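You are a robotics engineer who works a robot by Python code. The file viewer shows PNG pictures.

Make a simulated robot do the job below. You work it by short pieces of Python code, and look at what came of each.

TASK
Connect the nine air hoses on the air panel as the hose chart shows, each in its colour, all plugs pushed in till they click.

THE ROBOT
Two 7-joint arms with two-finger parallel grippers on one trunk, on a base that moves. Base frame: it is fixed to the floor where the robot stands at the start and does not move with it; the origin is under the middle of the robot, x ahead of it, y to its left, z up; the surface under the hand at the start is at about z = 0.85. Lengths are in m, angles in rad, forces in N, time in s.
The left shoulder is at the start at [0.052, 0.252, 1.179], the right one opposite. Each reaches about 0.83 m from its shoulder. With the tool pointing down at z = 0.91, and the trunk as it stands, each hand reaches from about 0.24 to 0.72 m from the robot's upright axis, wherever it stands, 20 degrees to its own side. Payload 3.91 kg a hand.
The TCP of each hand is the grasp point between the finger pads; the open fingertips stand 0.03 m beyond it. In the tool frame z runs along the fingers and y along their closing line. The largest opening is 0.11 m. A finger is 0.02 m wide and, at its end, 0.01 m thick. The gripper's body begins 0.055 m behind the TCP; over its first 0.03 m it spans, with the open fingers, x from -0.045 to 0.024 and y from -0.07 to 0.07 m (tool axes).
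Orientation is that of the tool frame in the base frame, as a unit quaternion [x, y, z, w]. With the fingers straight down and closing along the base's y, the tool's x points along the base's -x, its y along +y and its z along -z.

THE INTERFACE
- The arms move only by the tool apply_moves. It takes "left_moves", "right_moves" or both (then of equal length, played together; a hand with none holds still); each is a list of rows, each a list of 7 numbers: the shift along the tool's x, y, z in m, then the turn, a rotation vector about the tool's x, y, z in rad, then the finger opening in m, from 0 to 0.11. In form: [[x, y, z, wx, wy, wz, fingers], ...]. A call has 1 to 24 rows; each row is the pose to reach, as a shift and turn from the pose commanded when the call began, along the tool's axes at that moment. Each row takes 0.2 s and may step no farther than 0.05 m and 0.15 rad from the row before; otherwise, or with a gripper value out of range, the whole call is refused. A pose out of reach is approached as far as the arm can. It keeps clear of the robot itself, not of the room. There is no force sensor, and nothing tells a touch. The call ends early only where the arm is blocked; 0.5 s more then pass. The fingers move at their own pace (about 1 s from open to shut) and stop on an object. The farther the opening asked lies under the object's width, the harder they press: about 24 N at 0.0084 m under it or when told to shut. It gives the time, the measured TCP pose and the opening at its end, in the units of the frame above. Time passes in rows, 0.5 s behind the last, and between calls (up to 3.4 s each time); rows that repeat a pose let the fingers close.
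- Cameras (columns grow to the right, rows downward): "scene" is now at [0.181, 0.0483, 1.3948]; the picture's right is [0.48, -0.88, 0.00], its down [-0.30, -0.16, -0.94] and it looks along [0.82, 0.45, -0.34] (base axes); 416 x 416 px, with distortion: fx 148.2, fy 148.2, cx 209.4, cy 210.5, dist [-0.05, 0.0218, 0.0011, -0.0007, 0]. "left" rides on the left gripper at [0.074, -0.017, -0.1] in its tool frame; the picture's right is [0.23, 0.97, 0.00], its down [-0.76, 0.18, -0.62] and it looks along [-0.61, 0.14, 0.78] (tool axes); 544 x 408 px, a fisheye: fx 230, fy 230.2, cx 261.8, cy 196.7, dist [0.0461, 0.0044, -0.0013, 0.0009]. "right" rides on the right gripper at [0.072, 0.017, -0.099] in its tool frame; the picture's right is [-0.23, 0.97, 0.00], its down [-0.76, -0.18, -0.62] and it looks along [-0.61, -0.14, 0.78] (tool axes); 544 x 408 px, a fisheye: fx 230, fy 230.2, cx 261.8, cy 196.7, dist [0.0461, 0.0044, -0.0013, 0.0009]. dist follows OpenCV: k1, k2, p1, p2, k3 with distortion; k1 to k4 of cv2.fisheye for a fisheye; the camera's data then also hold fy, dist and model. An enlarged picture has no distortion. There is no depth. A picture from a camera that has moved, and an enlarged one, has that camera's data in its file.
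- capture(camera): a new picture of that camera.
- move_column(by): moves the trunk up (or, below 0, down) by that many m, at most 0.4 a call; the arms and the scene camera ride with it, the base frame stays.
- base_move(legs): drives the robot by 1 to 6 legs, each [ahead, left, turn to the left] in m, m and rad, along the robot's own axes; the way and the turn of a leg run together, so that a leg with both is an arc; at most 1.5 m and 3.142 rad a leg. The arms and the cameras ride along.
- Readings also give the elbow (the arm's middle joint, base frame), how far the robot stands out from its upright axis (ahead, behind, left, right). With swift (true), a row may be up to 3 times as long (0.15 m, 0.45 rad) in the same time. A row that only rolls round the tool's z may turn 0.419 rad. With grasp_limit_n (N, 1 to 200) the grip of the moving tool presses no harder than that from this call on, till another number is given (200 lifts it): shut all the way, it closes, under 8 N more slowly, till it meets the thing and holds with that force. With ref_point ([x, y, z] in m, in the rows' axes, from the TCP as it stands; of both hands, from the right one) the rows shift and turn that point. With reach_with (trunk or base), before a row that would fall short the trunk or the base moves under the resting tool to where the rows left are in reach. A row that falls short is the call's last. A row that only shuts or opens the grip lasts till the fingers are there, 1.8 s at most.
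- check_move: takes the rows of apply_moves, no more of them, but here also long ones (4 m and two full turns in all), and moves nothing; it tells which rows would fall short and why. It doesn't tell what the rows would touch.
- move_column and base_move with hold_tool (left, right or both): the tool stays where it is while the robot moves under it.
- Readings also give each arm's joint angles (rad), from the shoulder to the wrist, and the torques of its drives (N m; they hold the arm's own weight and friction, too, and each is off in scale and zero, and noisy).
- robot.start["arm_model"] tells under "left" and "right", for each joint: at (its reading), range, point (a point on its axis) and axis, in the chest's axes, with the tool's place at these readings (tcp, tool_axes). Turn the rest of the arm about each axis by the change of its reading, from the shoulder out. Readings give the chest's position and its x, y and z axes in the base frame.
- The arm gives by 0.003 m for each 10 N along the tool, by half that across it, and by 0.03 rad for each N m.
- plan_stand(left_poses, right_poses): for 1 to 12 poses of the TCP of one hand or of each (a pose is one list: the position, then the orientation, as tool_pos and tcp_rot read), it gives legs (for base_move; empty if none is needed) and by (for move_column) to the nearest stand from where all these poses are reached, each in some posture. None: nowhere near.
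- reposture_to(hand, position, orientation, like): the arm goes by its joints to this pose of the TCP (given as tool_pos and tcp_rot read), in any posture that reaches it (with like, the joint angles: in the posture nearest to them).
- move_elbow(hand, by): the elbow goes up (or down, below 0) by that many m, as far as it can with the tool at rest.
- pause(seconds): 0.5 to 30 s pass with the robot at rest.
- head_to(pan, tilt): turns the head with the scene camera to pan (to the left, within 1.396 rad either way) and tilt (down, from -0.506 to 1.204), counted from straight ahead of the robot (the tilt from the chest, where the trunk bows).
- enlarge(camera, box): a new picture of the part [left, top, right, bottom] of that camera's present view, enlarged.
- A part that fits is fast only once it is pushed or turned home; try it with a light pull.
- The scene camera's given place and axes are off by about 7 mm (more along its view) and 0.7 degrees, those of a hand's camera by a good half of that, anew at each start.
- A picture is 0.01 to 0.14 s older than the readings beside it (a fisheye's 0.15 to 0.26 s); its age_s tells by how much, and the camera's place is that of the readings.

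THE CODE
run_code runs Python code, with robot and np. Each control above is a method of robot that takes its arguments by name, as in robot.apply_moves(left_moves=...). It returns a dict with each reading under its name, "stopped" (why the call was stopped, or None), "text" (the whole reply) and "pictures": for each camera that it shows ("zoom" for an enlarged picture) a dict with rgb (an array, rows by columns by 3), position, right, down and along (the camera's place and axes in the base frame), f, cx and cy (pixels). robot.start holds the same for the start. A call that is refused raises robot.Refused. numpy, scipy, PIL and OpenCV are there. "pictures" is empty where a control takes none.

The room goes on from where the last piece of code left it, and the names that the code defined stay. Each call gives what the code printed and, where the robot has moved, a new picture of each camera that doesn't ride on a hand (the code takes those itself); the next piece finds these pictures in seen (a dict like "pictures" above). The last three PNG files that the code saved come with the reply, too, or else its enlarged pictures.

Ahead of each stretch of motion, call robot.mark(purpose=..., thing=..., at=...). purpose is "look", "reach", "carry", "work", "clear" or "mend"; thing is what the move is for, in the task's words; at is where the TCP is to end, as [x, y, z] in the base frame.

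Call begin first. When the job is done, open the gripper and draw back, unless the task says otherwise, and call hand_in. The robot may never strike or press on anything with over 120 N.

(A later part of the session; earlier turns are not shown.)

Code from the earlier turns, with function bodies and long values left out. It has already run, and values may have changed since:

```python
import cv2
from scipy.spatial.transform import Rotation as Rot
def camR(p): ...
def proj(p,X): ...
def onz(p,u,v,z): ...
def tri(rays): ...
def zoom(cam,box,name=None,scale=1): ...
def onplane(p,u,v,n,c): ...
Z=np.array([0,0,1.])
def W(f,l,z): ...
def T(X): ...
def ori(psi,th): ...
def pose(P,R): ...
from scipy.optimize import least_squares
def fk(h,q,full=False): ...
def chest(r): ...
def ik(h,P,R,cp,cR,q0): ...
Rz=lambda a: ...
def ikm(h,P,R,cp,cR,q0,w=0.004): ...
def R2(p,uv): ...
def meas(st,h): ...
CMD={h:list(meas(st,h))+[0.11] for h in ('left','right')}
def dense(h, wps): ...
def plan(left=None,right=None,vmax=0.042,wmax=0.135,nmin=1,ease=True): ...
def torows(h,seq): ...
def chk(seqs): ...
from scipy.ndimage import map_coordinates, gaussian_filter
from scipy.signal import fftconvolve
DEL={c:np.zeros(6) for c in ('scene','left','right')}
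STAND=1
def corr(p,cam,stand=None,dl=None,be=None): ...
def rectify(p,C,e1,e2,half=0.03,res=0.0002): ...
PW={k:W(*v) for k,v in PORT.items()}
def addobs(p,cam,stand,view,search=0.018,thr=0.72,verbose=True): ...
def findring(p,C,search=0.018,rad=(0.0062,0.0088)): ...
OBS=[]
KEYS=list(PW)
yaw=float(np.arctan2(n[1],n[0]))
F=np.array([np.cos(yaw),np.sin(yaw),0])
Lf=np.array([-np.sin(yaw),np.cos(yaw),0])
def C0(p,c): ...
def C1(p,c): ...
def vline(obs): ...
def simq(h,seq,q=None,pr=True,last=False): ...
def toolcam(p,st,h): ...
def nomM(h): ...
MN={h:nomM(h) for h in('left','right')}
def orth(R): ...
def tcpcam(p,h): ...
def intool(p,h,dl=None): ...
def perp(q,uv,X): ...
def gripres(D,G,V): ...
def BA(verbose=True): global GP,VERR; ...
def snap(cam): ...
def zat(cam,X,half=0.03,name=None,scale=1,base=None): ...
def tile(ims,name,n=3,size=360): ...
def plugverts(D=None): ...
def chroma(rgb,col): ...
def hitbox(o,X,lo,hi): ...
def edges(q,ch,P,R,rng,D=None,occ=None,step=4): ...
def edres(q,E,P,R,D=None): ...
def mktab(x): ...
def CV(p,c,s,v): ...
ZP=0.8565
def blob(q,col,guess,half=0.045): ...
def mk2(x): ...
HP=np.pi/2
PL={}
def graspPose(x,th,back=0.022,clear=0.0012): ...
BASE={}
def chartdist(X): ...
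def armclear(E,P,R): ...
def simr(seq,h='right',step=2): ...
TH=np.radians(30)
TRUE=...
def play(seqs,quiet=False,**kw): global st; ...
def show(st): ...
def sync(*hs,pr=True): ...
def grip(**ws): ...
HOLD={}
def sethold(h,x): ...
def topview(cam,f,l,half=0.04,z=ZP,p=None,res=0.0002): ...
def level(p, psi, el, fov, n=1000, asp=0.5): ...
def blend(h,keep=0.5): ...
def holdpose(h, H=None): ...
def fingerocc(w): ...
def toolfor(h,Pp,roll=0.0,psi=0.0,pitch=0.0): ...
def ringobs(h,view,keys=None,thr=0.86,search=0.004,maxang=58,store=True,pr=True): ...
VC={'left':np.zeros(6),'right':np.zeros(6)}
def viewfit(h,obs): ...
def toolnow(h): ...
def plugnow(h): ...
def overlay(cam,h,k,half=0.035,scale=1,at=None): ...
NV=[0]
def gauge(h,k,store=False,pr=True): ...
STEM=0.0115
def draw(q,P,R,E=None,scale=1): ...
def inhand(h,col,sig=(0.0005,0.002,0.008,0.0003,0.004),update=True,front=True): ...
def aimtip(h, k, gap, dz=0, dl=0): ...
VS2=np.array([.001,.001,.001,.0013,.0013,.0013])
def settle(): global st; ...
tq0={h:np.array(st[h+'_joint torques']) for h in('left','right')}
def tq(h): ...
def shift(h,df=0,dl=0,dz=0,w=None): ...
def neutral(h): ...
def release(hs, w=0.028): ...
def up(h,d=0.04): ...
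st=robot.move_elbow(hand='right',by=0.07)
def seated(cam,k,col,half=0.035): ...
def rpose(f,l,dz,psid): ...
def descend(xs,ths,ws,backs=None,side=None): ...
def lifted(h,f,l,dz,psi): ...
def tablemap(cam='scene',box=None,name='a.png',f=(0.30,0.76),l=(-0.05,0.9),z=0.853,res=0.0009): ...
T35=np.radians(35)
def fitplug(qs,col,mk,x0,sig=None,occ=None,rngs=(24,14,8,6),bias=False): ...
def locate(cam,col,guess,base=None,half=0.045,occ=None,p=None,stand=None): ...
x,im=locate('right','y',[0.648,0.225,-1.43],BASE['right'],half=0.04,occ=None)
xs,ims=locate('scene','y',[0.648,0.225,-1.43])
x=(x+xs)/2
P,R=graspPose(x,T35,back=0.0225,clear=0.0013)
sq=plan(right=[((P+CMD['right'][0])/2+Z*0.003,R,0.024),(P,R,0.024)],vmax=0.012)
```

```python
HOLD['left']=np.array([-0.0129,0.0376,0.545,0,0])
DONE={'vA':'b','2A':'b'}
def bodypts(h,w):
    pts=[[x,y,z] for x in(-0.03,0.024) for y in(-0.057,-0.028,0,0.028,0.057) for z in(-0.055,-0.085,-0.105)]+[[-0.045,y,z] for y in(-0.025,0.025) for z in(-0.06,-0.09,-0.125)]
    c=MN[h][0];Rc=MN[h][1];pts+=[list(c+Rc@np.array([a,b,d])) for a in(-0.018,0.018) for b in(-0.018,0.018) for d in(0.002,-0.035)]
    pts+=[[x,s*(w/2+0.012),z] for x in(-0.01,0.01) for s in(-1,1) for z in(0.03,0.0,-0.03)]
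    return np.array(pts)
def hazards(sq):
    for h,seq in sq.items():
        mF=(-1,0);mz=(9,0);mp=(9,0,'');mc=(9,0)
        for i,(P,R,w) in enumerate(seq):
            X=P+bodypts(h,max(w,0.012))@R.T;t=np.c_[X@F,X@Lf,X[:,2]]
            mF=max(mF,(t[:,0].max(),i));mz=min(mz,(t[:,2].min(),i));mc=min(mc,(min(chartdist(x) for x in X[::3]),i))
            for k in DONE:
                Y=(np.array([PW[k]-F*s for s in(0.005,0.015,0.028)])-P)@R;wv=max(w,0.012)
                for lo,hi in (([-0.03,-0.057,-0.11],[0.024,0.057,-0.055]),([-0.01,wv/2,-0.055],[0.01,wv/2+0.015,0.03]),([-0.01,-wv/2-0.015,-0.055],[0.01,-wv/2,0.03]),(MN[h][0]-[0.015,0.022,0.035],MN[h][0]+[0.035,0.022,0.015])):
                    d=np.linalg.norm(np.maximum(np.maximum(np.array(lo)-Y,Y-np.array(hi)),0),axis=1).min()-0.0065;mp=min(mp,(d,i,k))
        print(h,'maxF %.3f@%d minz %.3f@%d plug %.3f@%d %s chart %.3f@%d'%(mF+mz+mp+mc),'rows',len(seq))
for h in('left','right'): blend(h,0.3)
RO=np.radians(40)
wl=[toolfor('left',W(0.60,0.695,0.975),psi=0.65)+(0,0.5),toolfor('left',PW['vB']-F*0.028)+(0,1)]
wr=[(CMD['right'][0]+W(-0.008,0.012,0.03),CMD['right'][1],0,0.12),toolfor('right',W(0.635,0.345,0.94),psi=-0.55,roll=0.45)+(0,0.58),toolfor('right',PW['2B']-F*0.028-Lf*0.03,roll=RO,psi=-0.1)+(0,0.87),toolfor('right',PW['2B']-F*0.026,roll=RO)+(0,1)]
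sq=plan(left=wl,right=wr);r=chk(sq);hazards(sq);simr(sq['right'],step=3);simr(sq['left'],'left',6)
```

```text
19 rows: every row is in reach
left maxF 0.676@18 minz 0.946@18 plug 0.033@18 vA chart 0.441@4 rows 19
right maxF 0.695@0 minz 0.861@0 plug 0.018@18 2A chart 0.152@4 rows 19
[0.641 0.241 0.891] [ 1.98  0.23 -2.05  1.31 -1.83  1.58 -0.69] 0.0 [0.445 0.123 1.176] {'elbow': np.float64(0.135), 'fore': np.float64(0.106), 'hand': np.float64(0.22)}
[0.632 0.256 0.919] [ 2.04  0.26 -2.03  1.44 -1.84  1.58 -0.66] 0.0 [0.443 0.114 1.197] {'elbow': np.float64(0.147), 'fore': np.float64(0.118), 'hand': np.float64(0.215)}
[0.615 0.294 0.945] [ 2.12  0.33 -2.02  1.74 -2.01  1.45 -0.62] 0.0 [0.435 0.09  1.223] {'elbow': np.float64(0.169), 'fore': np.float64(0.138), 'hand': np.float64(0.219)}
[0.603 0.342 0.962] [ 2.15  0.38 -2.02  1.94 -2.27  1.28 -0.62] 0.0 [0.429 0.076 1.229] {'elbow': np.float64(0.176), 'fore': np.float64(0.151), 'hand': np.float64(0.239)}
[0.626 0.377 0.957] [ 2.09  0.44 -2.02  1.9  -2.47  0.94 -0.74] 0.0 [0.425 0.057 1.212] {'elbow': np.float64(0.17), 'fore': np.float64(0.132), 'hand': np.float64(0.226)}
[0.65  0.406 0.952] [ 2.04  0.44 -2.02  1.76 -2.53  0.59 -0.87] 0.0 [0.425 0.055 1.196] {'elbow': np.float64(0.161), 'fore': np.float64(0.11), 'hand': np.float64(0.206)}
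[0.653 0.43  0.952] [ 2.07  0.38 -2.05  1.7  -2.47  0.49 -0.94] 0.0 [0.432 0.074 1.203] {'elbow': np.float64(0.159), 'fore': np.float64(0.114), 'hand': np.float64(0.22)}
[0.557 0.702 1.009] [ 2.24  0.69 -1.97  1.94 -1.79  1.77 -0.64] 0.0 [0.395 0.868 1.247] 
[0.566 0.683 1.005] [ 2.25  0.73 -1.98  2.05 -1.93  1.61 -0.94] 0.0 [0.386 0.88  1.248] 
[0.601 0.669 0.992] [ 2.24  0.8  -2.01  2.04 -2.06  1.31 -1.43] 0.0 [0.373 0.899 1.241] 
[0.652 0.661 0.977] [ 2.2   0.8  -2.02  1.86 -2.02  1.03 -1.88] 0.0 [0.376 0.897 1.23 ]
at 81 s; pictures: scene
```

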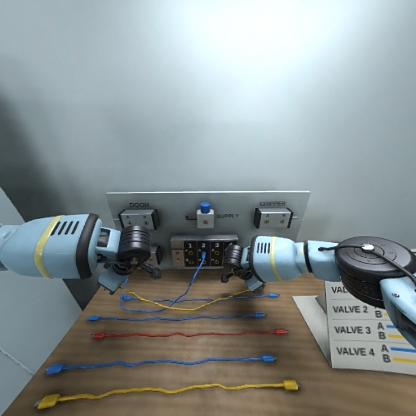

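```python
robot.mark(purpose='carry',thing='yellow hose to VICE B and valve 2 B',at=wr[-1][0].tolist())
play(sq);settle();sync()
def look(ks,col,hold=True,store=False):
    ims=[]
    for h,k in ks.items():
        if hold: ims.append(inhand(h,col))
        gauge(h,k,store=store)
        if not hold: ims.append(overlay(h,h,k,0.028))
    ims+=[BASE[h]['rgb'][::-1,::-1][:,68:476] for h in ks]
    tile(ims,'a.png',2,544)
look({'left':'vB','right':'2B'},'y')
```

```text
t 85.6 stopped: None
left tcp [0.6524 0.6607 0.9782] w 0.0121 elbow [0.375 0.899 1.23 ] q [ 2.21  0.8  -2.02  1.86 -2.02  1.04 -1.88] 
right tcp [0.6525 0.4302 0.9536] w 0.012 elbow [0.433 0.073 1.203] q [ 2.08  0.38 -2.05  1.7  -2.46  0.49 -0.94] {'elbow': np.float64(0.157), 'fore': np.float64(0.114), 'hand': np.float64(0.22)}
left cam-tcp [0.6509 0.66   0.9786] vs aim mm [-0.8 -1.1  1.5] mrad [ 0.1 -1.3  3.3] | vs true [-0.9 -1.8  2.4] [ 0.1 -0.9  4.1]
right cam-tcp [0.6541 0.4292 0.9522] vs aim mm [ 1.  -0.8  0.1] mrad [-0.9 -1.  -2.4] | vs true [ 0.6 -1.8 -0.4] [-0.5 -1.1 -2.3]
left hold [-0.0128  0.0376  0.5447  0.0002 -0.0001] n 19 med 0.29 tip shift (plug axes, mm) [-0.05  0.17 -0.02]
left lv17 P 0.95(-1.1,-0.8) 1A 0.95(-1.4,-0.5) 1B 0.95(-1.4,-0.7) 2B 0.95(-1.8,-0.5)
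left vB tip-port mm [-16.38  -0.17   1.85] face gap 27.88 dir [1.     0.0034 0.0017] viewcorr [ 0.3  0.7  0.8 -0.3  0.4  0.6]
right hold [-0.0113  0.0381  0.6071 -0.      0.0001] n 19 med 0.3 tip shift (plug axes, mm) [ 0.07 -0.04  0.19]
right rv18 vB 0.95(-2.1,-0.7) P 0.96(-1.2,-0.9) 1A 0.98(-0.8,-1.0) 1B 0.96(-0.9,-0.9)
right 2B tip-port mm [-14.18  -0.56   1.34] face gap 25.68 dir [ 1.     -0.0015  0.0013] viewcorr [ 0.9  0.2 -1.1  0.5  0.7 -0.5]
at 86 s; pictures: scene, a.png
```

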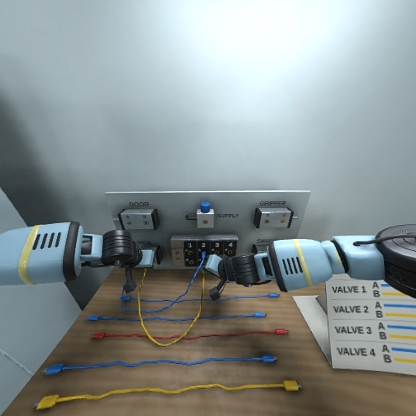

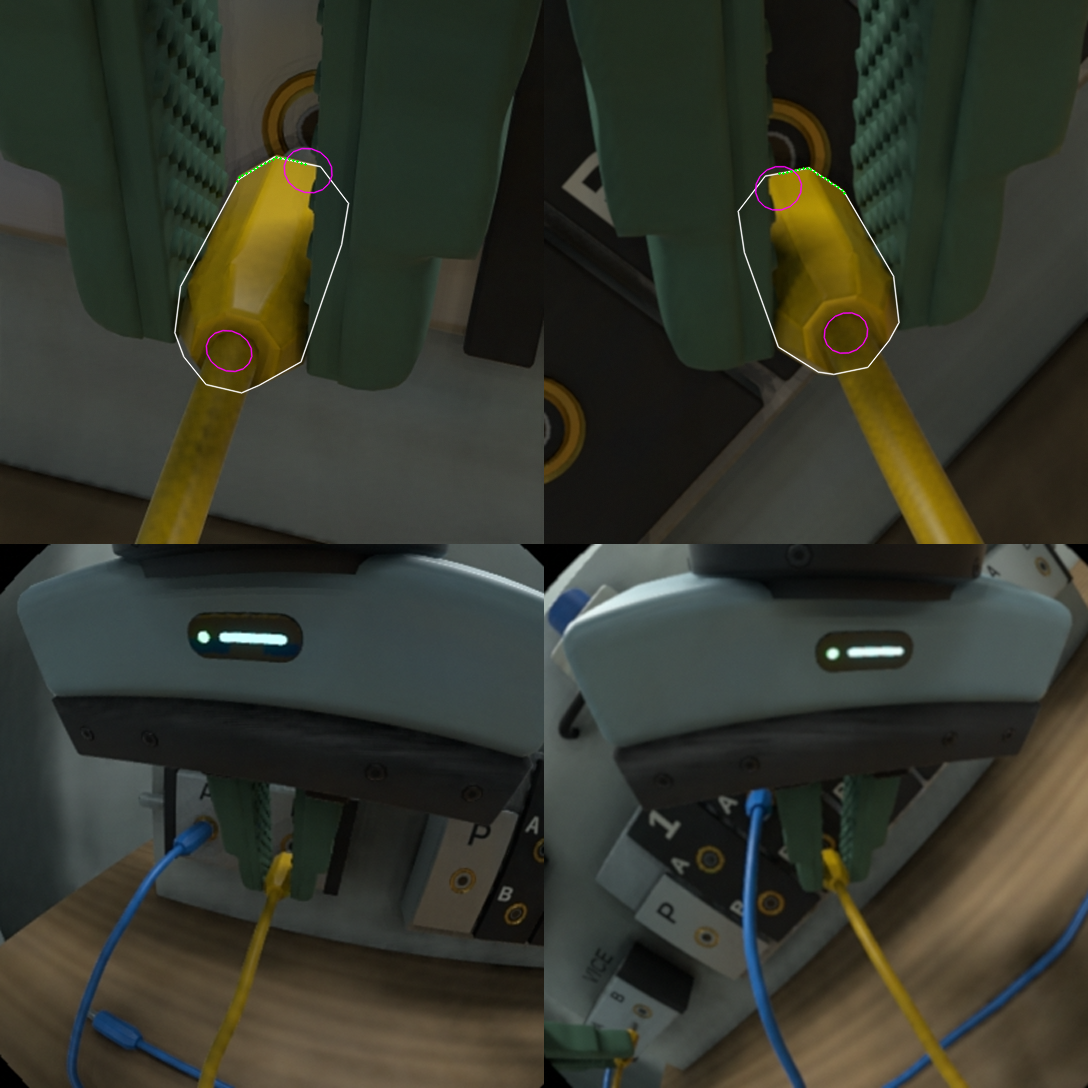

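```python
def occmask(h,q,X,held=True):
    # True where X (N,3) is hidden from camera q by the own hand, its plug or seated plugs
    o=np.array(q['position']);P,R=toolnow(h);ot=R.T@(o-P);Xt=(X-P)@R;w=st[h+'_width']/2;m=np.zeros(len(X),bool)
    bx=[([-0.045,-0.06,-0.13],[0.025,0.06,-0.053])]
    for s in(-1,1):
        bx+=[([-0.011,min(s*(w-0.0008),s*(w+0.012)),-0.055],[0.011,max(s*(w-0.0008),s*(w+0.012)),0.031]),([-0.011,min(s*w,s*(w+0.018)),-0.055],[0.011,max(s*w,s*(w+0.018)),0.012])]
    for lo,hi in bx:
        tn,tf=hitbox(ot,Xt,np.array(lo),np.array(hi));m|=(tn<tf)&(tf>0)&(tn<1)
    pl=[(PW[k],Rz(yaw),0.0) for k in DONE]+([plugnow(h)+(STEM,)] if held else [])
    for Pp,Rp,s in pl:
        a=Rp.T@(o-Pp);B=(X-Pp)@Rp
        for r,x0,x1 in((0.0080,-0.031,0.0003),(0.004,-0.045,s)):
            d=B-a;t0=np.clip((x0-a[0])/d[:,0],0,1);t1=np.clip((x1-a[0])/d[:,0],0,1);lo=np.minimum(t0,t1);hi=np.maximum(t0,t1)
            t=np.clip(-(d[:,1:]@a[1:])/np.maximum((d[:,1:]**2).sum(1),1e-12),lo,hi);m|=(np.linalg.norm(a[1:]+d[:,1:]*t[:,None],axis=1)<r)&(hi>lo)
    return m
def findring2(h,p,k,search=0.003,held=True):
    q=corr(p,h,None,DEL[h]+VC[h]);C=PW[k];im,g=rectify(q,C,-Lf,-Z,half=search+0.012)
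    A,B=np.meshgrid(g,g);X=C-A.reshape(-1,1)*Lf-B.reshape(-1,1)*Z
    valid=~occmask(h,q,X,held).reshape(A.shape)&(im.sum(-1)>0)&(chroma(im,'b')<18)&(im[...,0]<1.9*im[...,1]+10)
    valid=cv2.erode(valid.astype(np.uint8),np.ones((3,3),np.uint8)).astype(float)
    b=(0.6*im[...,0]+0.4*im[...,1]-im[...,2])*valid
    kk=np.arange(-0.0116,0.01161,0.0002);rr=np.hypot(*np.meshgrid(kk,kk))
    t=gaussian_filter(((rr>0.0062)&(rr<0.0088)).astype(float),2.5);m=((rr<0.0115)&(rr>0.004)).astype(float);t=t*m
    cv=lambda a,c:fftconvolve(a,c,'same')
    n=np.maximum(cv(valid,m),1);sb=cv(b,m);st_=cv(valid,t);vb=np.maximum(cv(b*b,m)-sb**2/n,0)+n;vt=np.maximum(cv(valid,t*t)-st_**2/n,1e-3)
    sc=(cv(b,t)-sb*st_/n)/np.sqrt(vb*vt);fr=st_/t.sum();sc[(np.hypot(A,B)>search)|(fr<0.15)]=-1
    i,j=np.unravel_index(sc.argmax(),sc.shape)
    if min(sc[i-1:i+2,j].min(),sc[i,j-1:j+2].min())<0: return None
    sub=lambda a,b_,c:0.5*(a-c)/min(a-2*b_+c,-1e-9)
    Xc=C-Lf*(g[j]+0.0002*sub(*sc[i,j-1:j+2]))-Z*(g[i]+0.0002*sub(*sc[i-1:i+2,j]))
    return proj(q,Xc),sc[i,j],Xc,fr[i,j]
def viewfit(h,obs):
    def res(v):
        r=[v/VS2]
        for o in obs:
            q=corr(o['p'],h,None,DEL[h]+v);r.append(perp(q,o['uv'],PW[o['k']])/(o.get('w',1)*max(0.00015,0.0007*np.linalg.norm(PW[o['k']]-q['position']))))
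        return np.concatenate(r)
    VC[h]=least_squares(res,np.zeros(6),x_scale=0.001,loss='soft_l1',f_scale=1.5).x
def ringobs2(h,view,held=True,pr=True,maxang=58):
    b=BASE[h];VC[h]=np.zeros(6);q=corr(b,h);zs={}
    for k in KEYS:
        v=PW[k]-q['position'];ang=np.degrees(np.arccos(v@q['along']/np.linalg.norm(v)))
        if ang>maxang or np.linalg.norm(v)>0.36: continue
        a=np.linspace(0,2*np.pi,24,endpoint=False);X=PW[k]+0.0075*(np.outer(np.cos(a),Lf)+np.outer(np.sin(a),Z))
        if occmask(h,q,X,held).mean()>0.85: continue
        p=zat(h,PW[k],0.018,base=b)
        if p is not None: zs[k]=p
    for it,search in enumerate((0.0045,0.002)):
        out=[]
        for k,p in zs.items():
            r=findring2(h,p,k,search,held)
            if r and r[1]>(0.88 if r[3]>0.5 else 0.9) and (it or r[3]>0.3): out.append(dict(cam=h,stand=STAND,view=view,p={a:c for a,c in p.items() if a!='rgb'},k=k,uv=r[0],sc=r[1],fr=r[3],w=1/max(r[3],0.3),d=T(r[2]-PW[k])[1:]*1000))
        viewfit(h,out)
    if pr: print(h,view,' '.join('%s %.2f/%.2f(%.1f,%.1f)'%(o['k'],o['sc'],o['fr'],*o['d']) for o in out))
    return out
def gauge(h,k,store=False,pr=True):
    NV[0]+=1;o=ringobs2(h,h[0]+'v%d'%NV[0],pr=pr)
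    if store: OBS.extend([a for a in o if a['fr']>0.9])
    P,R=plugnow(h);e=T(P+R[:,0]*STEM-PW[k])
    print(h,k,'tip-port mm',(e*1000).round(2),'face gap',round(-T(P-PW[k])[0]*1000,2),'dir',T(R[:,0]).round(3),'n',len(o),'viewcorr',(VC[h]*1000).round(1));return e
gauge('left','vB',True);gauge('right','2B',True)
def sideview(cam,h):
    P,R=plugnow(h);p=zat(cam,P+R[:,0]*0.004,0.016,base=BASE.get(cam) if cam!='scene' else None);q=corr(p,cam,None,DEL[cam]+(VC[cam] if cam in VC else 0))
    v=P-q['position'];n=v-R[:,0]*(v@R[:,0]);n/=np.linalg.norm(n);e2=np.cross(R[:,0],n);e2*=-np.sign(e2[2])
    im,g=rectify(q,P,R[:,0],e2,half=0.02,res=0.00005);im=np.ascontiguousarray(im.astype(np.uint8));c=len(g)//2
    cv2.rectangle(im,(c,c-60),(c+230,c+60),(255,0,255),1);cv2.line(im,(c,c-130),(c,c+130),(255,255,255),1);cv2.line(im,(0,c),(800,c),(255,255,0),1);print('view axis',T(n),'down axis',T(e2));return im
tile([sideview('right','left'),sideview('left','right')],'a.png',2,544)
```

```text
left lv19 vB 0.96/0.20(0.1,-0.4) P 0.95/1.00(-0.0,-0.1) 1A 0.95/1.00(-0.0,-0.0) 1B 0.96/1.00(0.0,0.0) 2B 0.96/1.00(-0.0,0.2)
left vB tip-port mm [-16.3   -0.21   1.88] face gap 27.8 dir [1.    0.003 0.002] n 5 viewcorr [ 0.3  0.7  0.9 -0.3  0.3  0.9]
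right rv20 vB 0.95/1.00(-0.2,0.1) P 0.97/1.00(-0.0,-0.1) 1A 0.97/1.00(0.1,0.0) 1B 0.97/1.00(0.0,-0.1) 2B 0.98/0.19(-0.2,-0.1)
right 2B tip-port mm [-14.17  -0.54   1.32] face gap 25.67 dir [ 1.    -0.001  0.001] n 5 viewcorr [ 0.9  0.2 -1.   0.5  0.7 -0.5]
view axis [-0.0028  0.9827 -0.1849] down axis [ 0.0023 -0.1849 -0.9827]
view axis [-0.0007 -0.8973 -0.4413] down axis [ 0.0018  0.4413 -0.8973]
at 86 s; pictures: a.png
```

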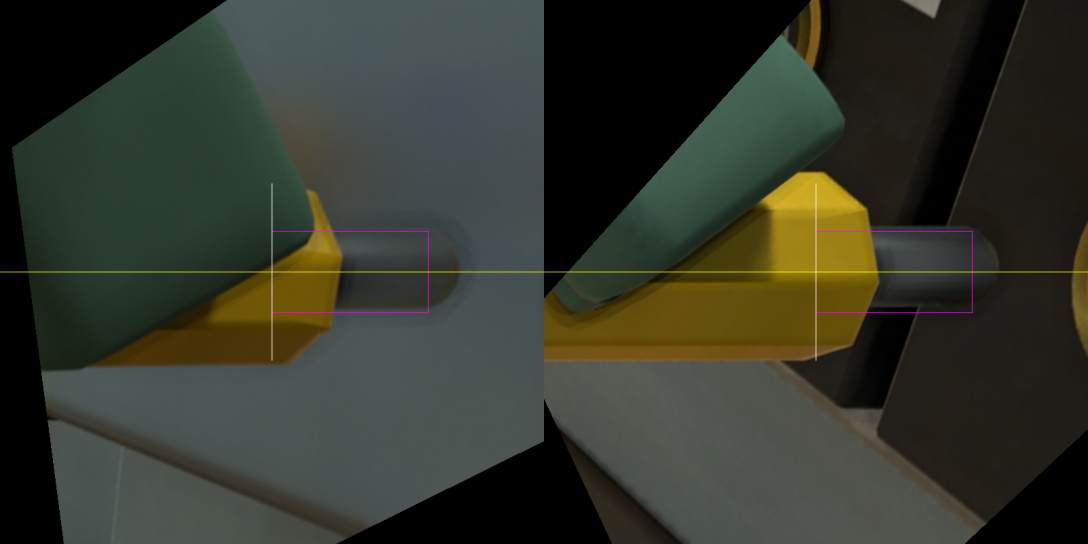

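```python
HOLD['left'][2]=0.527
t,Rp=holdpose('right');d=Rp@np.array([0,0,0.0003]);HOLD['right'][:2]+=d[[0,2]]
def advance(ks,gap=0.003):
    robot.mark(purpose='work',thing='plugs into '+' and '.join(NAME[k] for k in ks.values()),at=aimtip(*list(ks.items())[-1],-STEM)[0].tolist())
    play(plan(**{h:[aimtip(h,k,gap)] for h,k in ks.items()},vmax=0.008),quiet=True);settle();sync(*ks,pr=False)
    return {h:gauge(h,k) for h,k in ks.items()}
NAME={'vA':'VICE A','vB':'VICE B','dA':'DOOR A','dB':'DOOR B','sA':'SWIVEL A','sB':'SWIVEL B','gA':'GRIPPER A','gB':'GRIPPER B','P':'P','sup':'SUPPLY'}
NAME.update({a+b:'valve %s %s'%(a,b) for a in '1234' for b in 'AB'})
ks={'left':'vB','right':'2B'};e=advance(ks)
tile([overlay(h,h,k,0.025) for h,k in ks.items()],'b.png',2,544)
```

```text
left lv21 vB 0.96/0.16(0.1,-0.1) P 0.94/1.00(-0.0,-0.1) 1A 0.94/1.00(0.1,0.0) 1B 0.96/1.00(0.0,-0.1) 2B 0.90/1.00(-0.0,0.2)
left vB tip-port mm [-4.21  0.76  0.18] face gap 15.71 dir [1.    0.004 0.016] n 5 viewcorr [ 0.2  0.2  0.6 -0.3  0.2  0.8]
right rv22 P 0.96/1.00(-0.1,-0.1) 1A 0.97/1.00(0.0,0.0) 1B 0.97/1.00(-0.0,-0.0) 2B 0.98/0.17(-0.2,0.1)
right 2B tip-port mm [-1.96  0.32 -1.27] face gap 13.46 dir [ 1.    -0.001  0.   ] n 4 viewcorr [ 0.8  0.7 -0.3 -0.   0.3  0.5]
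at 87 s; pictures: scene, b.png
```

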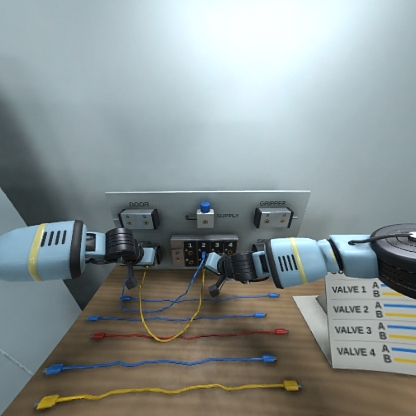

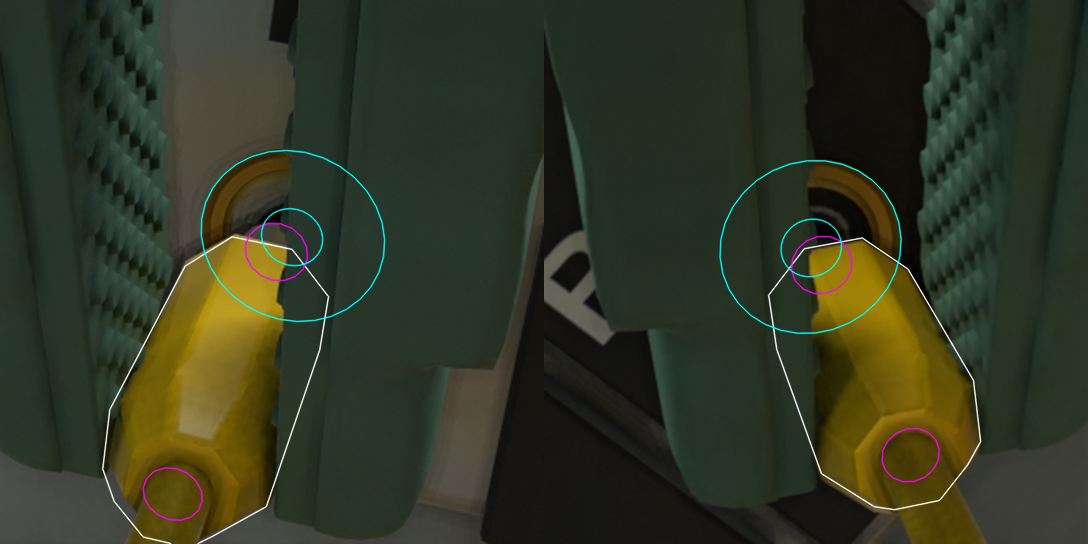

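```python
def enter(ks,e,depth=0.005,gain=0.75):
    global tq0
    tq0={h:np.array(st[h+'_joint torques']) for h in('left','right')};a={}
    for h,k in ks.items():
        g=e[h];a[h]=[shift(h,max(0.0003,-g[0]-0.001),-gain*g[1],-gain*g[2])+(0.35,),shift(h,depth-g[0],-gain*g[1],-gain*g[2])+(1,)]
    play(plan(**a,vmax=0.003,ease=False),quiet=True);settle();sync(*ks,pr=False)
    out={h:gauge(h,k,pr=False) for h,k in ks.items()};print('force',{h:tq(h) for h in ks});return out
def lagF(h): return (TRUE[h][0]-tcpcam(BASE[h],h)[0])@F
def press(ks,e,over=0.0075,base=None):
    # aim `over` beyond home, counting the lag already built up
    a={h:[shift(h,(STEM-e[h][0])+over-(lagF(h)-base[h]))] for h in ks}
    play(plan(**a,vmax=0.004),quiet=True);settle();sync(*ks,pr=False)
    out={h:gauge(h,k,pr=False) for h,k in ks.items()};print('force',{h:tq(h) for h in ks},'lag mm',{h:round((lagF(h)-base[h])*1000,1) for h in ks});return out
def pull(ks,base,amt=0.004):
    a={h:[shift(h,-(lagF(h)-base[h])-amt)] for h in ks}
    play(plan(**a,vmax=0.006),quiet=True);settle();sync(*ks,pr=False)
    out={h:gauge(h,k,pr=False) for h,k in ks.items()};print('force',{h:tq(h) for h in ks},'lag mm',{h:round((lagF(h)-base[h])*1000,1) for h in ks});return out
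lag0={h:lagF(h) for h in ks};print(lag0)
e=enter(ks,e)
if all(e[h][0]>0.002 for h in ks): e=press(ks,e,0.009,lag0)
tile([overlay(h,h,k,0.025) for h,k in ks.items()],'b.png',2,544)
```

```text
{'left': np.float64(0.0015414710175052782), 'right': np.float64(-0.0008262821273036141)}
left vB tip-port mm [ 2.69 -0.52 -0.16] face gap 8.8 dir [1.    0.005 0.017] n 4 viewcorr [-0.3  0.9  0.1 -0.4 -0.1  0.5]
right 2B tip-port mm [ 3.31 -0.1   0.16] face gap 8.19 dir [ 1.     0.    -0.002] n 3 viewcorr [ 0.7 -0.9 -1.1  0.4  0.4 -0.1]
force {'left': array([ 3.5,  0.5, -1.3]), 'right': array([4.3, 1.9, 0.2])}
left vB tip-port mm [11.21 -0.16 -0.04] face gap 0.29 dir [1.    0.006 0.002] n 3 viewcorr [-0.1  0.6 -0.1 -0.2 -0.1  0.1]
right 2B tip-port mm [12.47 -0.16  0.09] face gap -0.97 dir [ 1.     0.004 -0.007] n 3 viewcorr [ 0.8 -0.7  0.1  0.2  0.3 -0.2]
force {'left': array([16.9, -1. , -1.3]), 'right': array([15.8,  5.4, -1.4])} lag mm {'left': np.float64(8.6), 'right': np.float64(9.0)}
at 91 s; pictures: scene, b.png
```

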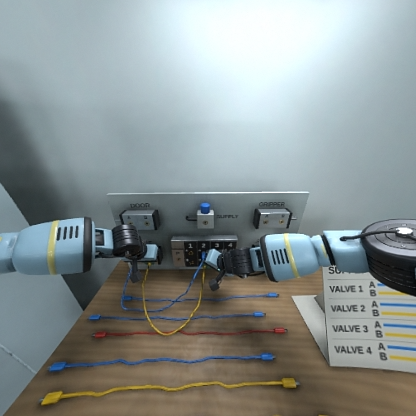

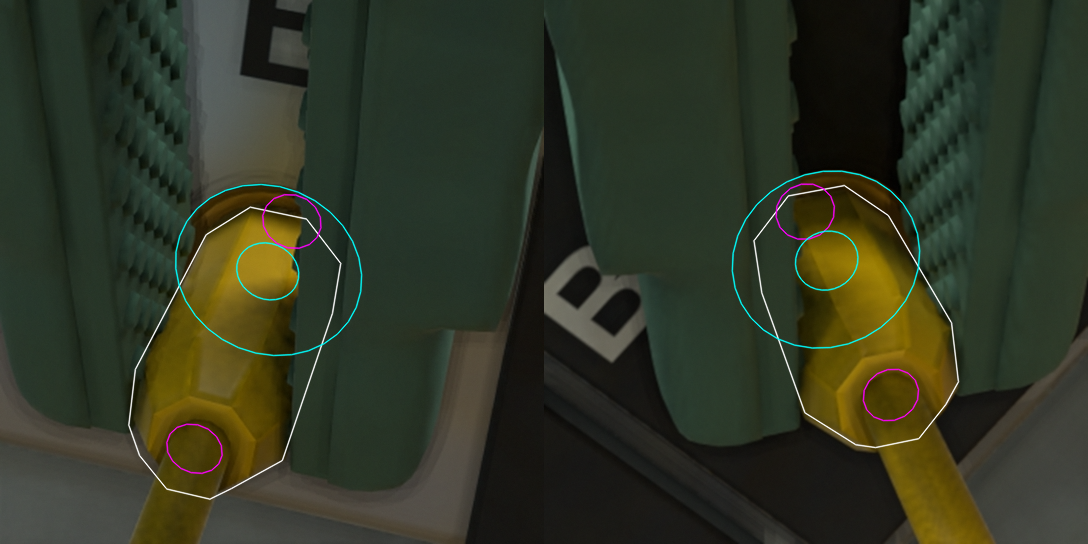

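```python
e=pull(ks,lag0)
tile([overlay(h,h,k,0.025) for h,k in ks.items()],'b.png',2,544)
tablemap()
```

```text
left vB tip-port mm [11.31 -0.25 -0.09] face gap 0.19 dir [1.    0.003 0.026] n 3 viewcorr [ 0.3 -0.3 -0.1  0.1 -0.   0.4]
right 2B tip-port mm [12.47 -0.28  0.19] face gap -0.97 dir [ 1.    -0.007  0.005] n 3 viewcorr [ 1.6 -0.4  0.2  0.1  0.3  0.1]
force {'left': array([-5.2,  0.6, -0.9]), 'right': array([-6.8, -0.5,  1.2])} lag mm {'left': np.float64(-3.9), 'right': np.float64(-3.2)}
at 93 s; pictures: scene, b.png, a.png
```

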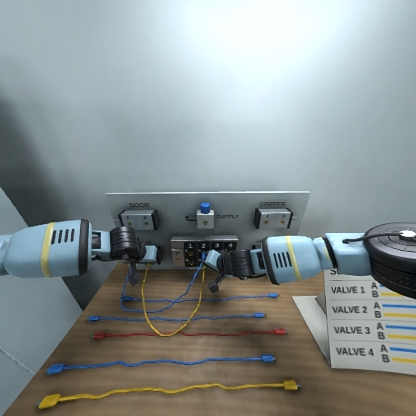

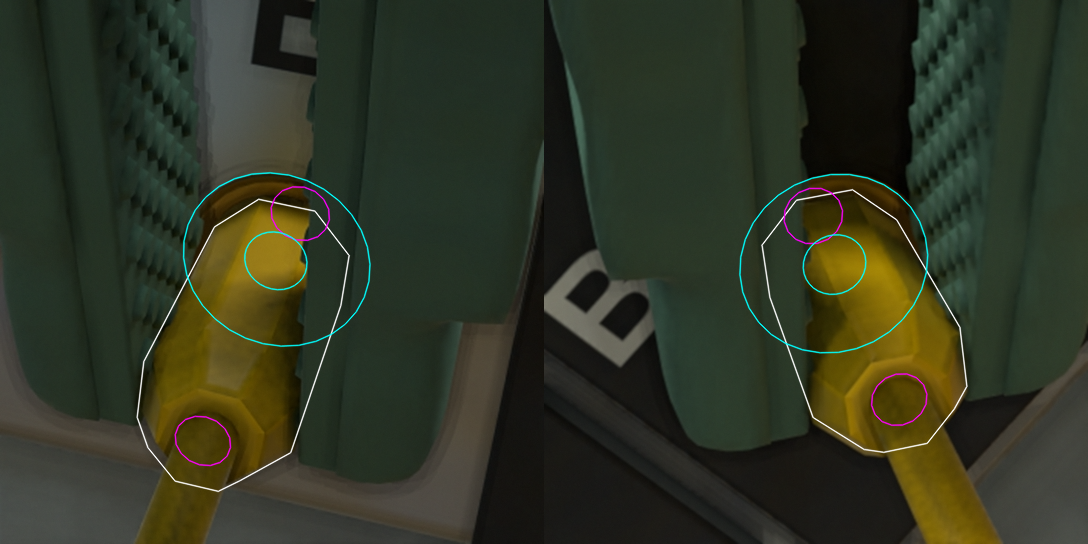

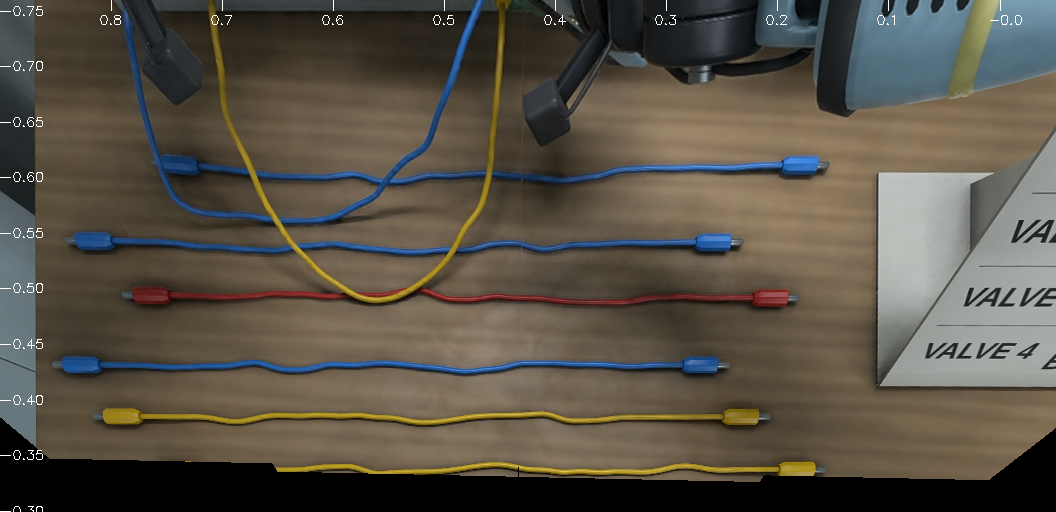

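```python
DONE.update(vB='y');DONE['2B']='y'
robot.mark(purpose='clear',thing='yellow hose plugs',at=up('right').tolist())
release(['left','right'],0.026)
Pq,Rq=graspPose(PL['B3','right'],TH)
wl=[(up('left',0.045),CMD['left'][1],0.026,0.22),(W(0.60,0.72,1.04),ori(yaw+0.55,TH),0.03,0.6),(W(0.595,0.785,0.99),ori(yaw+1.15,TH),0.034,1)]
wr=[(up('right',0.04),CMD['right'][1],0.026,0.16),(W(0.60,0.30,0.985),Rot.from_rotvec(F*0.25).as_matrix()@ori(yaw-0.75,TH),0.026,0.58),(Pq+Z*0.045,Rq,0.024,1)]
sq=plan(left=wl,right=wr);r=chk(sq);hazards(sq);simr(sq['right']+[(Pq,Rq,0)],step=3)
```

```text
19 rows: every row is in reach
left maxF 0.700@0 minz 0.950@0 plug 0.006@0 vB chart 0.498@5 rows 19
right maxF 0.699@0 minz 0.896@18 plug -0.006@2 2A chart 0.102@17 rows 19
[0.674 0.428 0.958] [ 2.09  0.34 -2.09  1.61 -2.38  0.42 -0.98] 0.0 [0.433 0.085 1.215] {'elbow': np.float64(0.165), 'fore': np.float64(0.116), 'hand': np.float64(0.219)}
[0.655 0.41  0.977] [ 2.15  0.42 -2.09  1.73 -2.39  0.46 -0.97] 0.0 [0.423 0.061 1.23 ] {'elbow': np.float64(0.182), 'fore': np.float64(0.12), 'hand': np.float64(0.201)}
[0.627 0.369 0.982] [ 2.29  0.4  -2.15  1.84 -2.09  0.75 -0.92] 0.0 [0.416 0.067 1.273] {'elbow': np.float64(0.217), 'fore': np.float64(0.154), 'hand': np.float64(0.215)}
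[0.602 0.312 0.985] [ 2.38  0.38 -2.19  1.85 -1.76  1.02 -0.9 ] 0.0 [0.409 0.073 1.301] {'elbow': np.float64(0.242), 'fore': np.float64(0.173), 'hand': np.float64(0.208)}
[0.597 0.264 0.976] [ 2.39  0.34 -2.25  1.76 -1.61  1.21 -0.74] 0.0 [0.411 0.084 1.303] {'elbow': np.float64(0.242), 'fore': np.float64(0.166), 'hand': np.float64(0.18)}
[0.6   0.225 0.951] [ 2.32  0.31 -2.31  1.63 -1.52  1.32 -0.59] 0.0 [0.421 0.094 1.284] {'elbow': np.float64(0.221), 'fore': np.float64(0.14), 'hand': np.float64(0.161)}
[0.608 0.198 0.927] [ 2.25  0.28 -2.34  1.48 -1.45  1.39 -0.53] 0.0 [0.43  0.103 1.259] {'elbow': np.float64(0.197), 'fore': np.float64(0.116), 'hand': np.float64(0.158)}
[0.608 0.198 0.882] [ 2.16  0.25 -2.37  1.42 -1.5   1.34 -0.5 ] 0.0 [0.438 0.111 1.23 ] {'elbow': np.float64(0.171), 'fore': np.float64(0.103), 'hand': np.float64(0.174)}
at 93 s; pictures: scene
```

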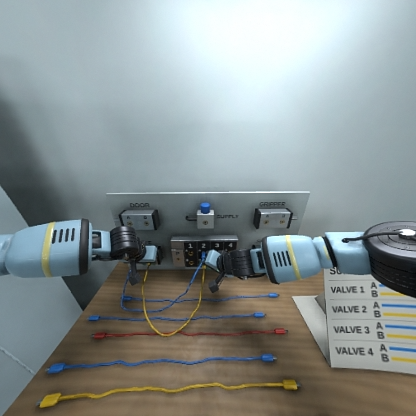

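```python
for i,(P,R,w) in enumerate([tuple(CMD['right'])]+sq['right'][:7]):
    print(i,T(P),((PW['2A']-F*0.028-P)@R).round(4),((PW['2A']-F*0.005-P)@R).round(4),((PW['2B']-F*0.028-P)@R).round(4))
print(T(tcpcam(snap('right'),'right')[0]))
tile([snap('right')['rgb'][::-1,::-1][:,68:476]],'a.png',1,544)
```

```text
0 [0.6782 0.4316 0.9519] [-0.0114  0.031  -0.0097] [-0.0303  0.031   0.0034] [ 0.0104 -0.0011  0.0218]
1 [0.6735 0.4283 0.9583] [-0.0112  0.0294 -0.0013] [-0.0301  0.0294  0.0118] [ 0.0106 -0.0027  0.0302]
2 [0.668  0.4238 0.9658] [-0.0108  0.0281  0.009 ] [-0.0297  0.0281  0.0221] [ 0.0109 -0.004   0.0405]
3 [0.6617 0.4178 0.973 ] [-0.0106  0.0281  0.0202] [-0.0295  0.0281  0.0333] [ 0.0111 -0.004   0.0517]
4 [0.6549 0.4099 0.9772] [-0.0114  0.0316  0.0307] [-0.0303  0.0317  0.0438] [ 0.0103 -0.0004  0.0624]
5 [0.647  0.3994 0.9791] [-0.0106  0.043   0.0381] [-0.0293  0.0454  0.0514] [0.0099 0.0132 0.0726]
6 [0.6376 0.3856 0.9809] [-0.0081  0.0595  0.045 ] [-0.0264  0.0643  0.0581] [0.0113 0.0323 0.0822]
7 [0.6274 0.369  0.9824] [-0.0027  0.0804  0.0493] [-0.0205  0.0877  0.0619] [0.0157 0.0565 0.0891]
[0.6784 0.4319 0.9518]
at 93 s; pictures: a.png
```

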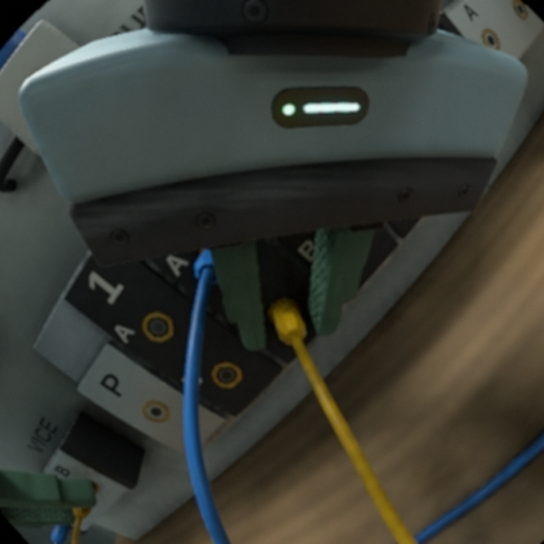

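```python
def out(h,d=0.04,x=0.008,y=0.0,w=None,s=0.18):
    P,R,g=CMD[h];v=R@np.array([x,y,-d]);w=g if w is None else w
    return [(P+v*0.33,R,w,s*0.4),(P+v*0.66,R,w,s*0.72),(P+v,R,w,s)]
wl=out('left',0.045,s=0.22)+[(W(0.60,0.72,1.04),ori(yaw+0.55,TH),0.03,0.6),(W(0.595,0.785,0.99),ori(yaw+1.15,TH),0.034,1)]
wr=out('right',0.04,0.012,-0.006,s=0.16)+[(W(0.60,0.30,0.985),Rot.from_rotvec(F*0.25).as_matrix()@ori(yaw-0.75,TH),0.026,0.58),(Pq+Z*0.045,Rq,0.024,1)]
sq=plan(left=wl,right=wr);r=chk(sq);hazards(sq)
robot.mark(purpose='reach',thing='second blue hose, right plug',at=Pq.tolist())
play(sq);settle();sync()
x,im=locate('right','b',[0.608,0.184,-HP],BASE['right']);print(x)
tile([im[::-1,::-1],BASE['left']['rgb'][::-1,::-1][:,68:476]],'a.png',2,544)
```

```text
19 rows: every row is in reach
left maxF 0.700@0 minz 0.947@0 plug 0.006@0 vB chart 0.497@5 rows 19
right maxF 0.698@0 minz 0.896@18 plug -0.001@0 2A chart 0.102@17 rows 19
t 97.8 stopped: None
left tcp [0.5939 0.784  0.9944] w 0.0338 elbow [0.353 0.92  1.24 ] q [ 2.26  0.88 -2.05  1.85 -1.89  1.56 -1.  ] 
right tcp [0.6066 0.1979 0.9272] w 0.0248 elbow [0.43  0.085 1.238] q [ 2.18  0.34 -2.21  1.48 -1.57  1.49 -0.52] {'elbow': np.float64(0.182), 'fore': np.float64(0.104), 'hand': np.float64(0.157)}
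left cam-tcp [0.5955 0.7828 0.994 ] vs aim mm [ 0.5 -2.2  4. ] mrad [ 0.3  3.1 -3.5] | vs true [ 0.5 -2.2  4. ] [ 0.3  3.1 -3.5]
right cam-tcp [0.6065 0.1954 0.9261] vs aim mm [-1.1 -2.4 -1.1] mrad [ 4.2 -4.4  4.7] | vs true [-1.1 -2.4 -1.1] [ 4.2 -4.4  4.7]
[ 0.6078  0.1683 -1.5684]
at 98 s; pictures: scene, a.png
```

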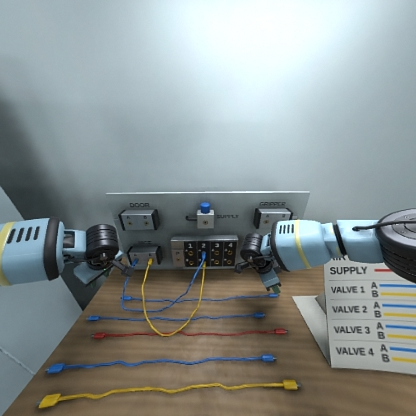

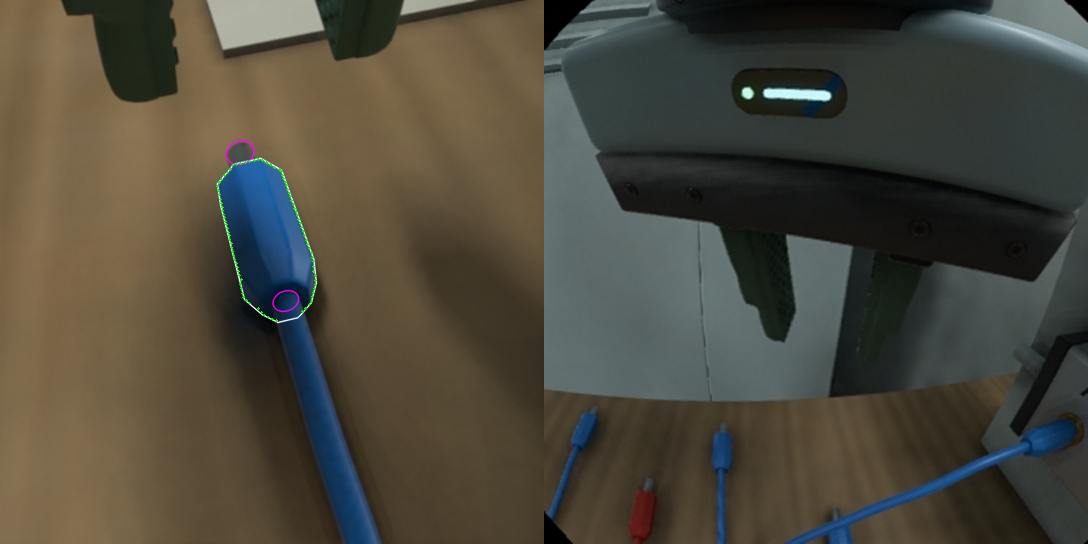

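```python
TRUE['right'][0]+=W(0,-0.002,-0.0008);TRUE['left'][0]+=W(0,-0.0012,0.002)
def pick(xs,col,ths=None,ws=None,side=None):
    ths=ths or {h:TH for h in xs};ws=ws or {h:0.024 for h in xs}
    tg=descend(xs,ths,ws,side=side);grip(**{h:0.0 for h in xs});settle();sync(*xs);ims=[]
    for h in xs:
        print(h,'width',st[h+'_width'],'miss mm',(T(CMD[h][0]-tg[h])*1000).round(1));sethold(h,xs[h]);ims.append(inhand(h,col))
    return ims
ims=pick({'right':x},'b');tile(ims,'b.png',1,544)
if 0.0105<st['right_width']<0.0135:
    blend('right');sq=plan(right=[shift('right',0,0.015,0.002),shift('right',0,0.072,0.002)],vmax=0.015)
    robot.mark(purpose='carry',thing='second blue hose, sliding its left plug out from under the arc',at=sq['right'][-1][0].tolist())
    play(sq);sync();tablemap()
```

```text
right cam-tcp [0.6076 0.197  0.8832] vs aim mm [-0.1 -0.1  0.9] mrad [-1.1  4.7 -2.1] | vs true [-0.6 -0.3  0.8] [1.  2.5 0.2]
right width 0.012 miss mm [-0.1 -0.1  0.9]
right hold [-0.0115  0.0375  0.5247]
right hold [-0.0117  0.0373  0.5247 -0.0001 -0.    ] n 18 med 0.09 tip shift (plug axes, mm) [ 0.14 -0.14  0.33]
t 102.2 stopped: None
left tcp [0.5951 0.7841 0.9919] w 0.0338 elbow [0.355 0.921 1.241] q [ 2.26  0.88 -2.05  1.86 -1.89  1.56 -1.  ] 
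right tcp [0.6078 0.2706 0.8849] w 0.012 elbow [0.447 0.145 1.195] q [ 2.04  0.15 -2.15  1.31 -1.57  1.52 -0.46] {'elbow': np.float64(0.146), 'fore': np.float64(0.127), 'hand': np.float64(0.229)}
left cam-tcp [0.5955 0.7827 0.9941] vs aim mm [ 0.  -0.1  0. ] mrad [ 0.1 -0.  -0.1] | vs true [ 0.5 -1.1  2.1] [ 0.4  3.1 -3.7]
right cam-tcp [0.6062 0.2691 0.8846] vs aim mm [-1.7  0.  -0.3] mrad [-0.1 -1.1  1.3] | vs true [-2.  -0.1  0.2] [0.4 0.2 1.4]
at 102 s; pictures: scene, b.png, a.png
```

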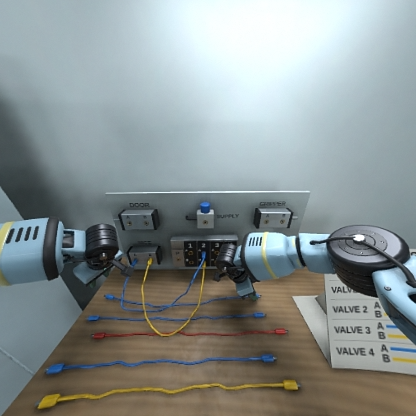

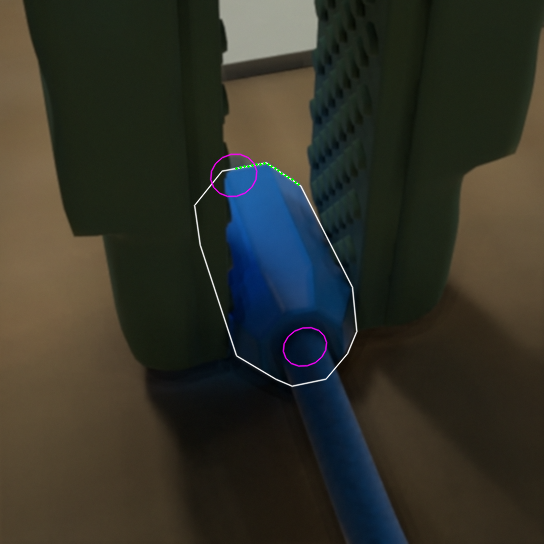

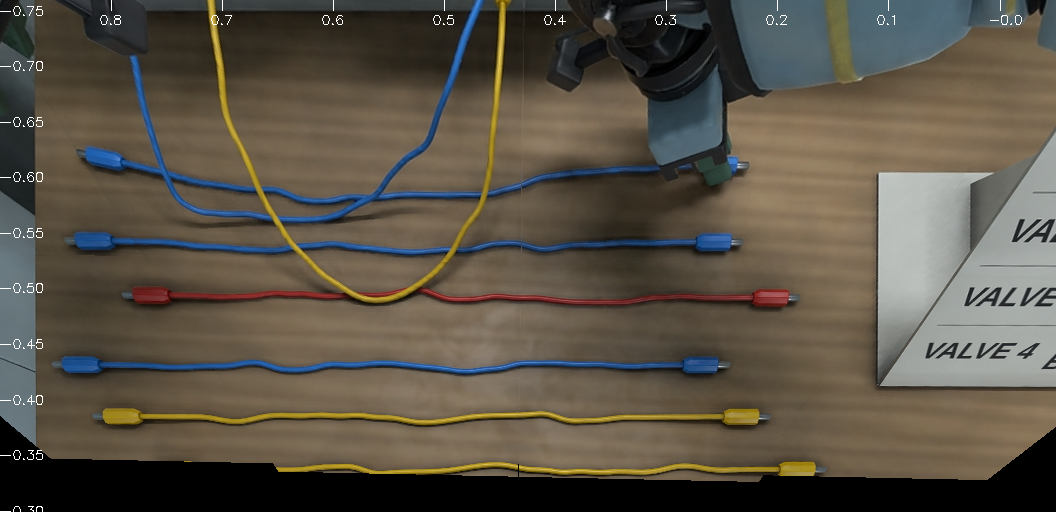

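```python
xs,ims=locate('scene','b',[0.616,0.806,1.31]);print(xs)
Pq,Rq=graspPose(xs,TH);blend('left')
sq=plan(left=[(Pq+Z*0.045,Rq,0.024)],vmax=0.03);hazards(sq)
robot.mark(purpose='reach',thing='second blue hose, left plug',at=Pq.tolist())
play(sq,quiet=True);settle();sync('left')
x,im=locate('left','b',[0.616,0.806,1.31],BASE['left']);print(x)
tile([im[::-1,::-1],BASE['left']['rgb'][::-1,::-1][:,68:476]],'a.png',2,544)
```

```text
[0.6177 0.8157 1.3473]
left maxF 0.667@2 minz 0.896@2 plug 0.022@2 vA chart 0.537@0 rows 3
left cam-tcp [0.6108 0.7898 0.9276] vs aim mm [-0.6  1.7  0.4] mrad [ 1.5  1.2 -0.1] | vs true [-0.4  1.2  1.4] [ 1.7  2.7 -1.9]
[0.6151 0.8009 1.3712]
at 104 s; pictures: scene, a.png
```

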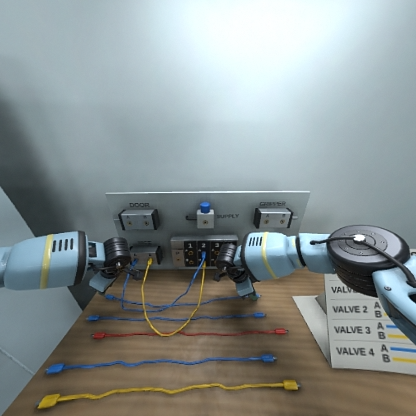

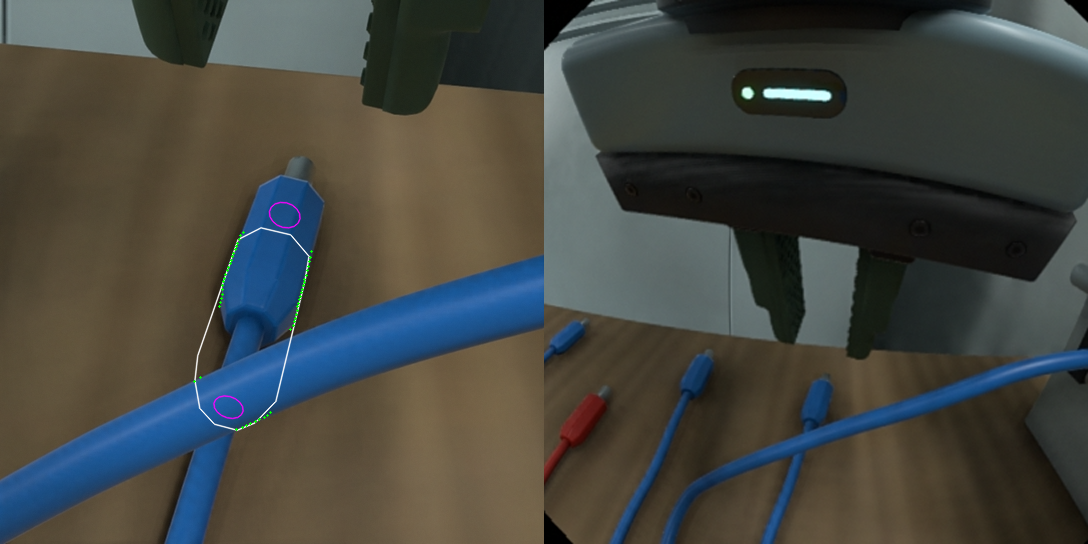

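```python
def refine(cam,col,x0,half=0.04):
    c=W(x0[0]-0.015*np.cos(x0[2]),x0[1]-0.015*np.sin(x0[2]),ZP);p=zat(cam,c,half,base=BASE.get(cam) if cam!='scene' else None);q=corr(p,cam)
    mm=q['f']*0.001/((c-q['position'])@q['along'])
    x,sd,Es,m=fitplug([q],col,mk2,x0,rngs=tuple(max(5,int(k*mm)) for k in(3.5,2.5,1.5,1.0,0.8)),bias=True)
    print(cam,'refined',x,'from',np.array(x0),'n',len(Es[0]),'med',round(m,2));return x,draw(q,*mk2(x),Es[0])[::-1,::-1]
x,im=refine('left','b',xs)
if np.hypot(*(x-xs)[:2])<0.003:
    ims=pick({'left':x},'b');tile([im]+ims+[BASE['left']['rgb'][::-1,::-1][:,68:476]],'a.png',3,362)
```

```text
left refined [0.6184 0.8152 1.3491] from [0.6177 0.8157 1.3473] n 107 med 0.18
left cam-tcp [0.6112 0.7858 0.8839] vs aim mm [-0.9 -1.3  1.6] mrad [-3.3 -5.6 -0.6] | vs true [-1.2 -0.7  2.3] [-2.4 -4.3 -1.6]
left width 0.0118 miss mm [-0.9 -1.3  1.6]
left hold [-0.0126  0.0389  0.5216]
left hold [-0.0132  0.0386  0.5216 -0.0001 -0.    ] n 20 med 0.22 tip shift (plug axes, mm) [ 0.32 -0.11  0.49]
at 106 s; pictures: scene, a.png
```

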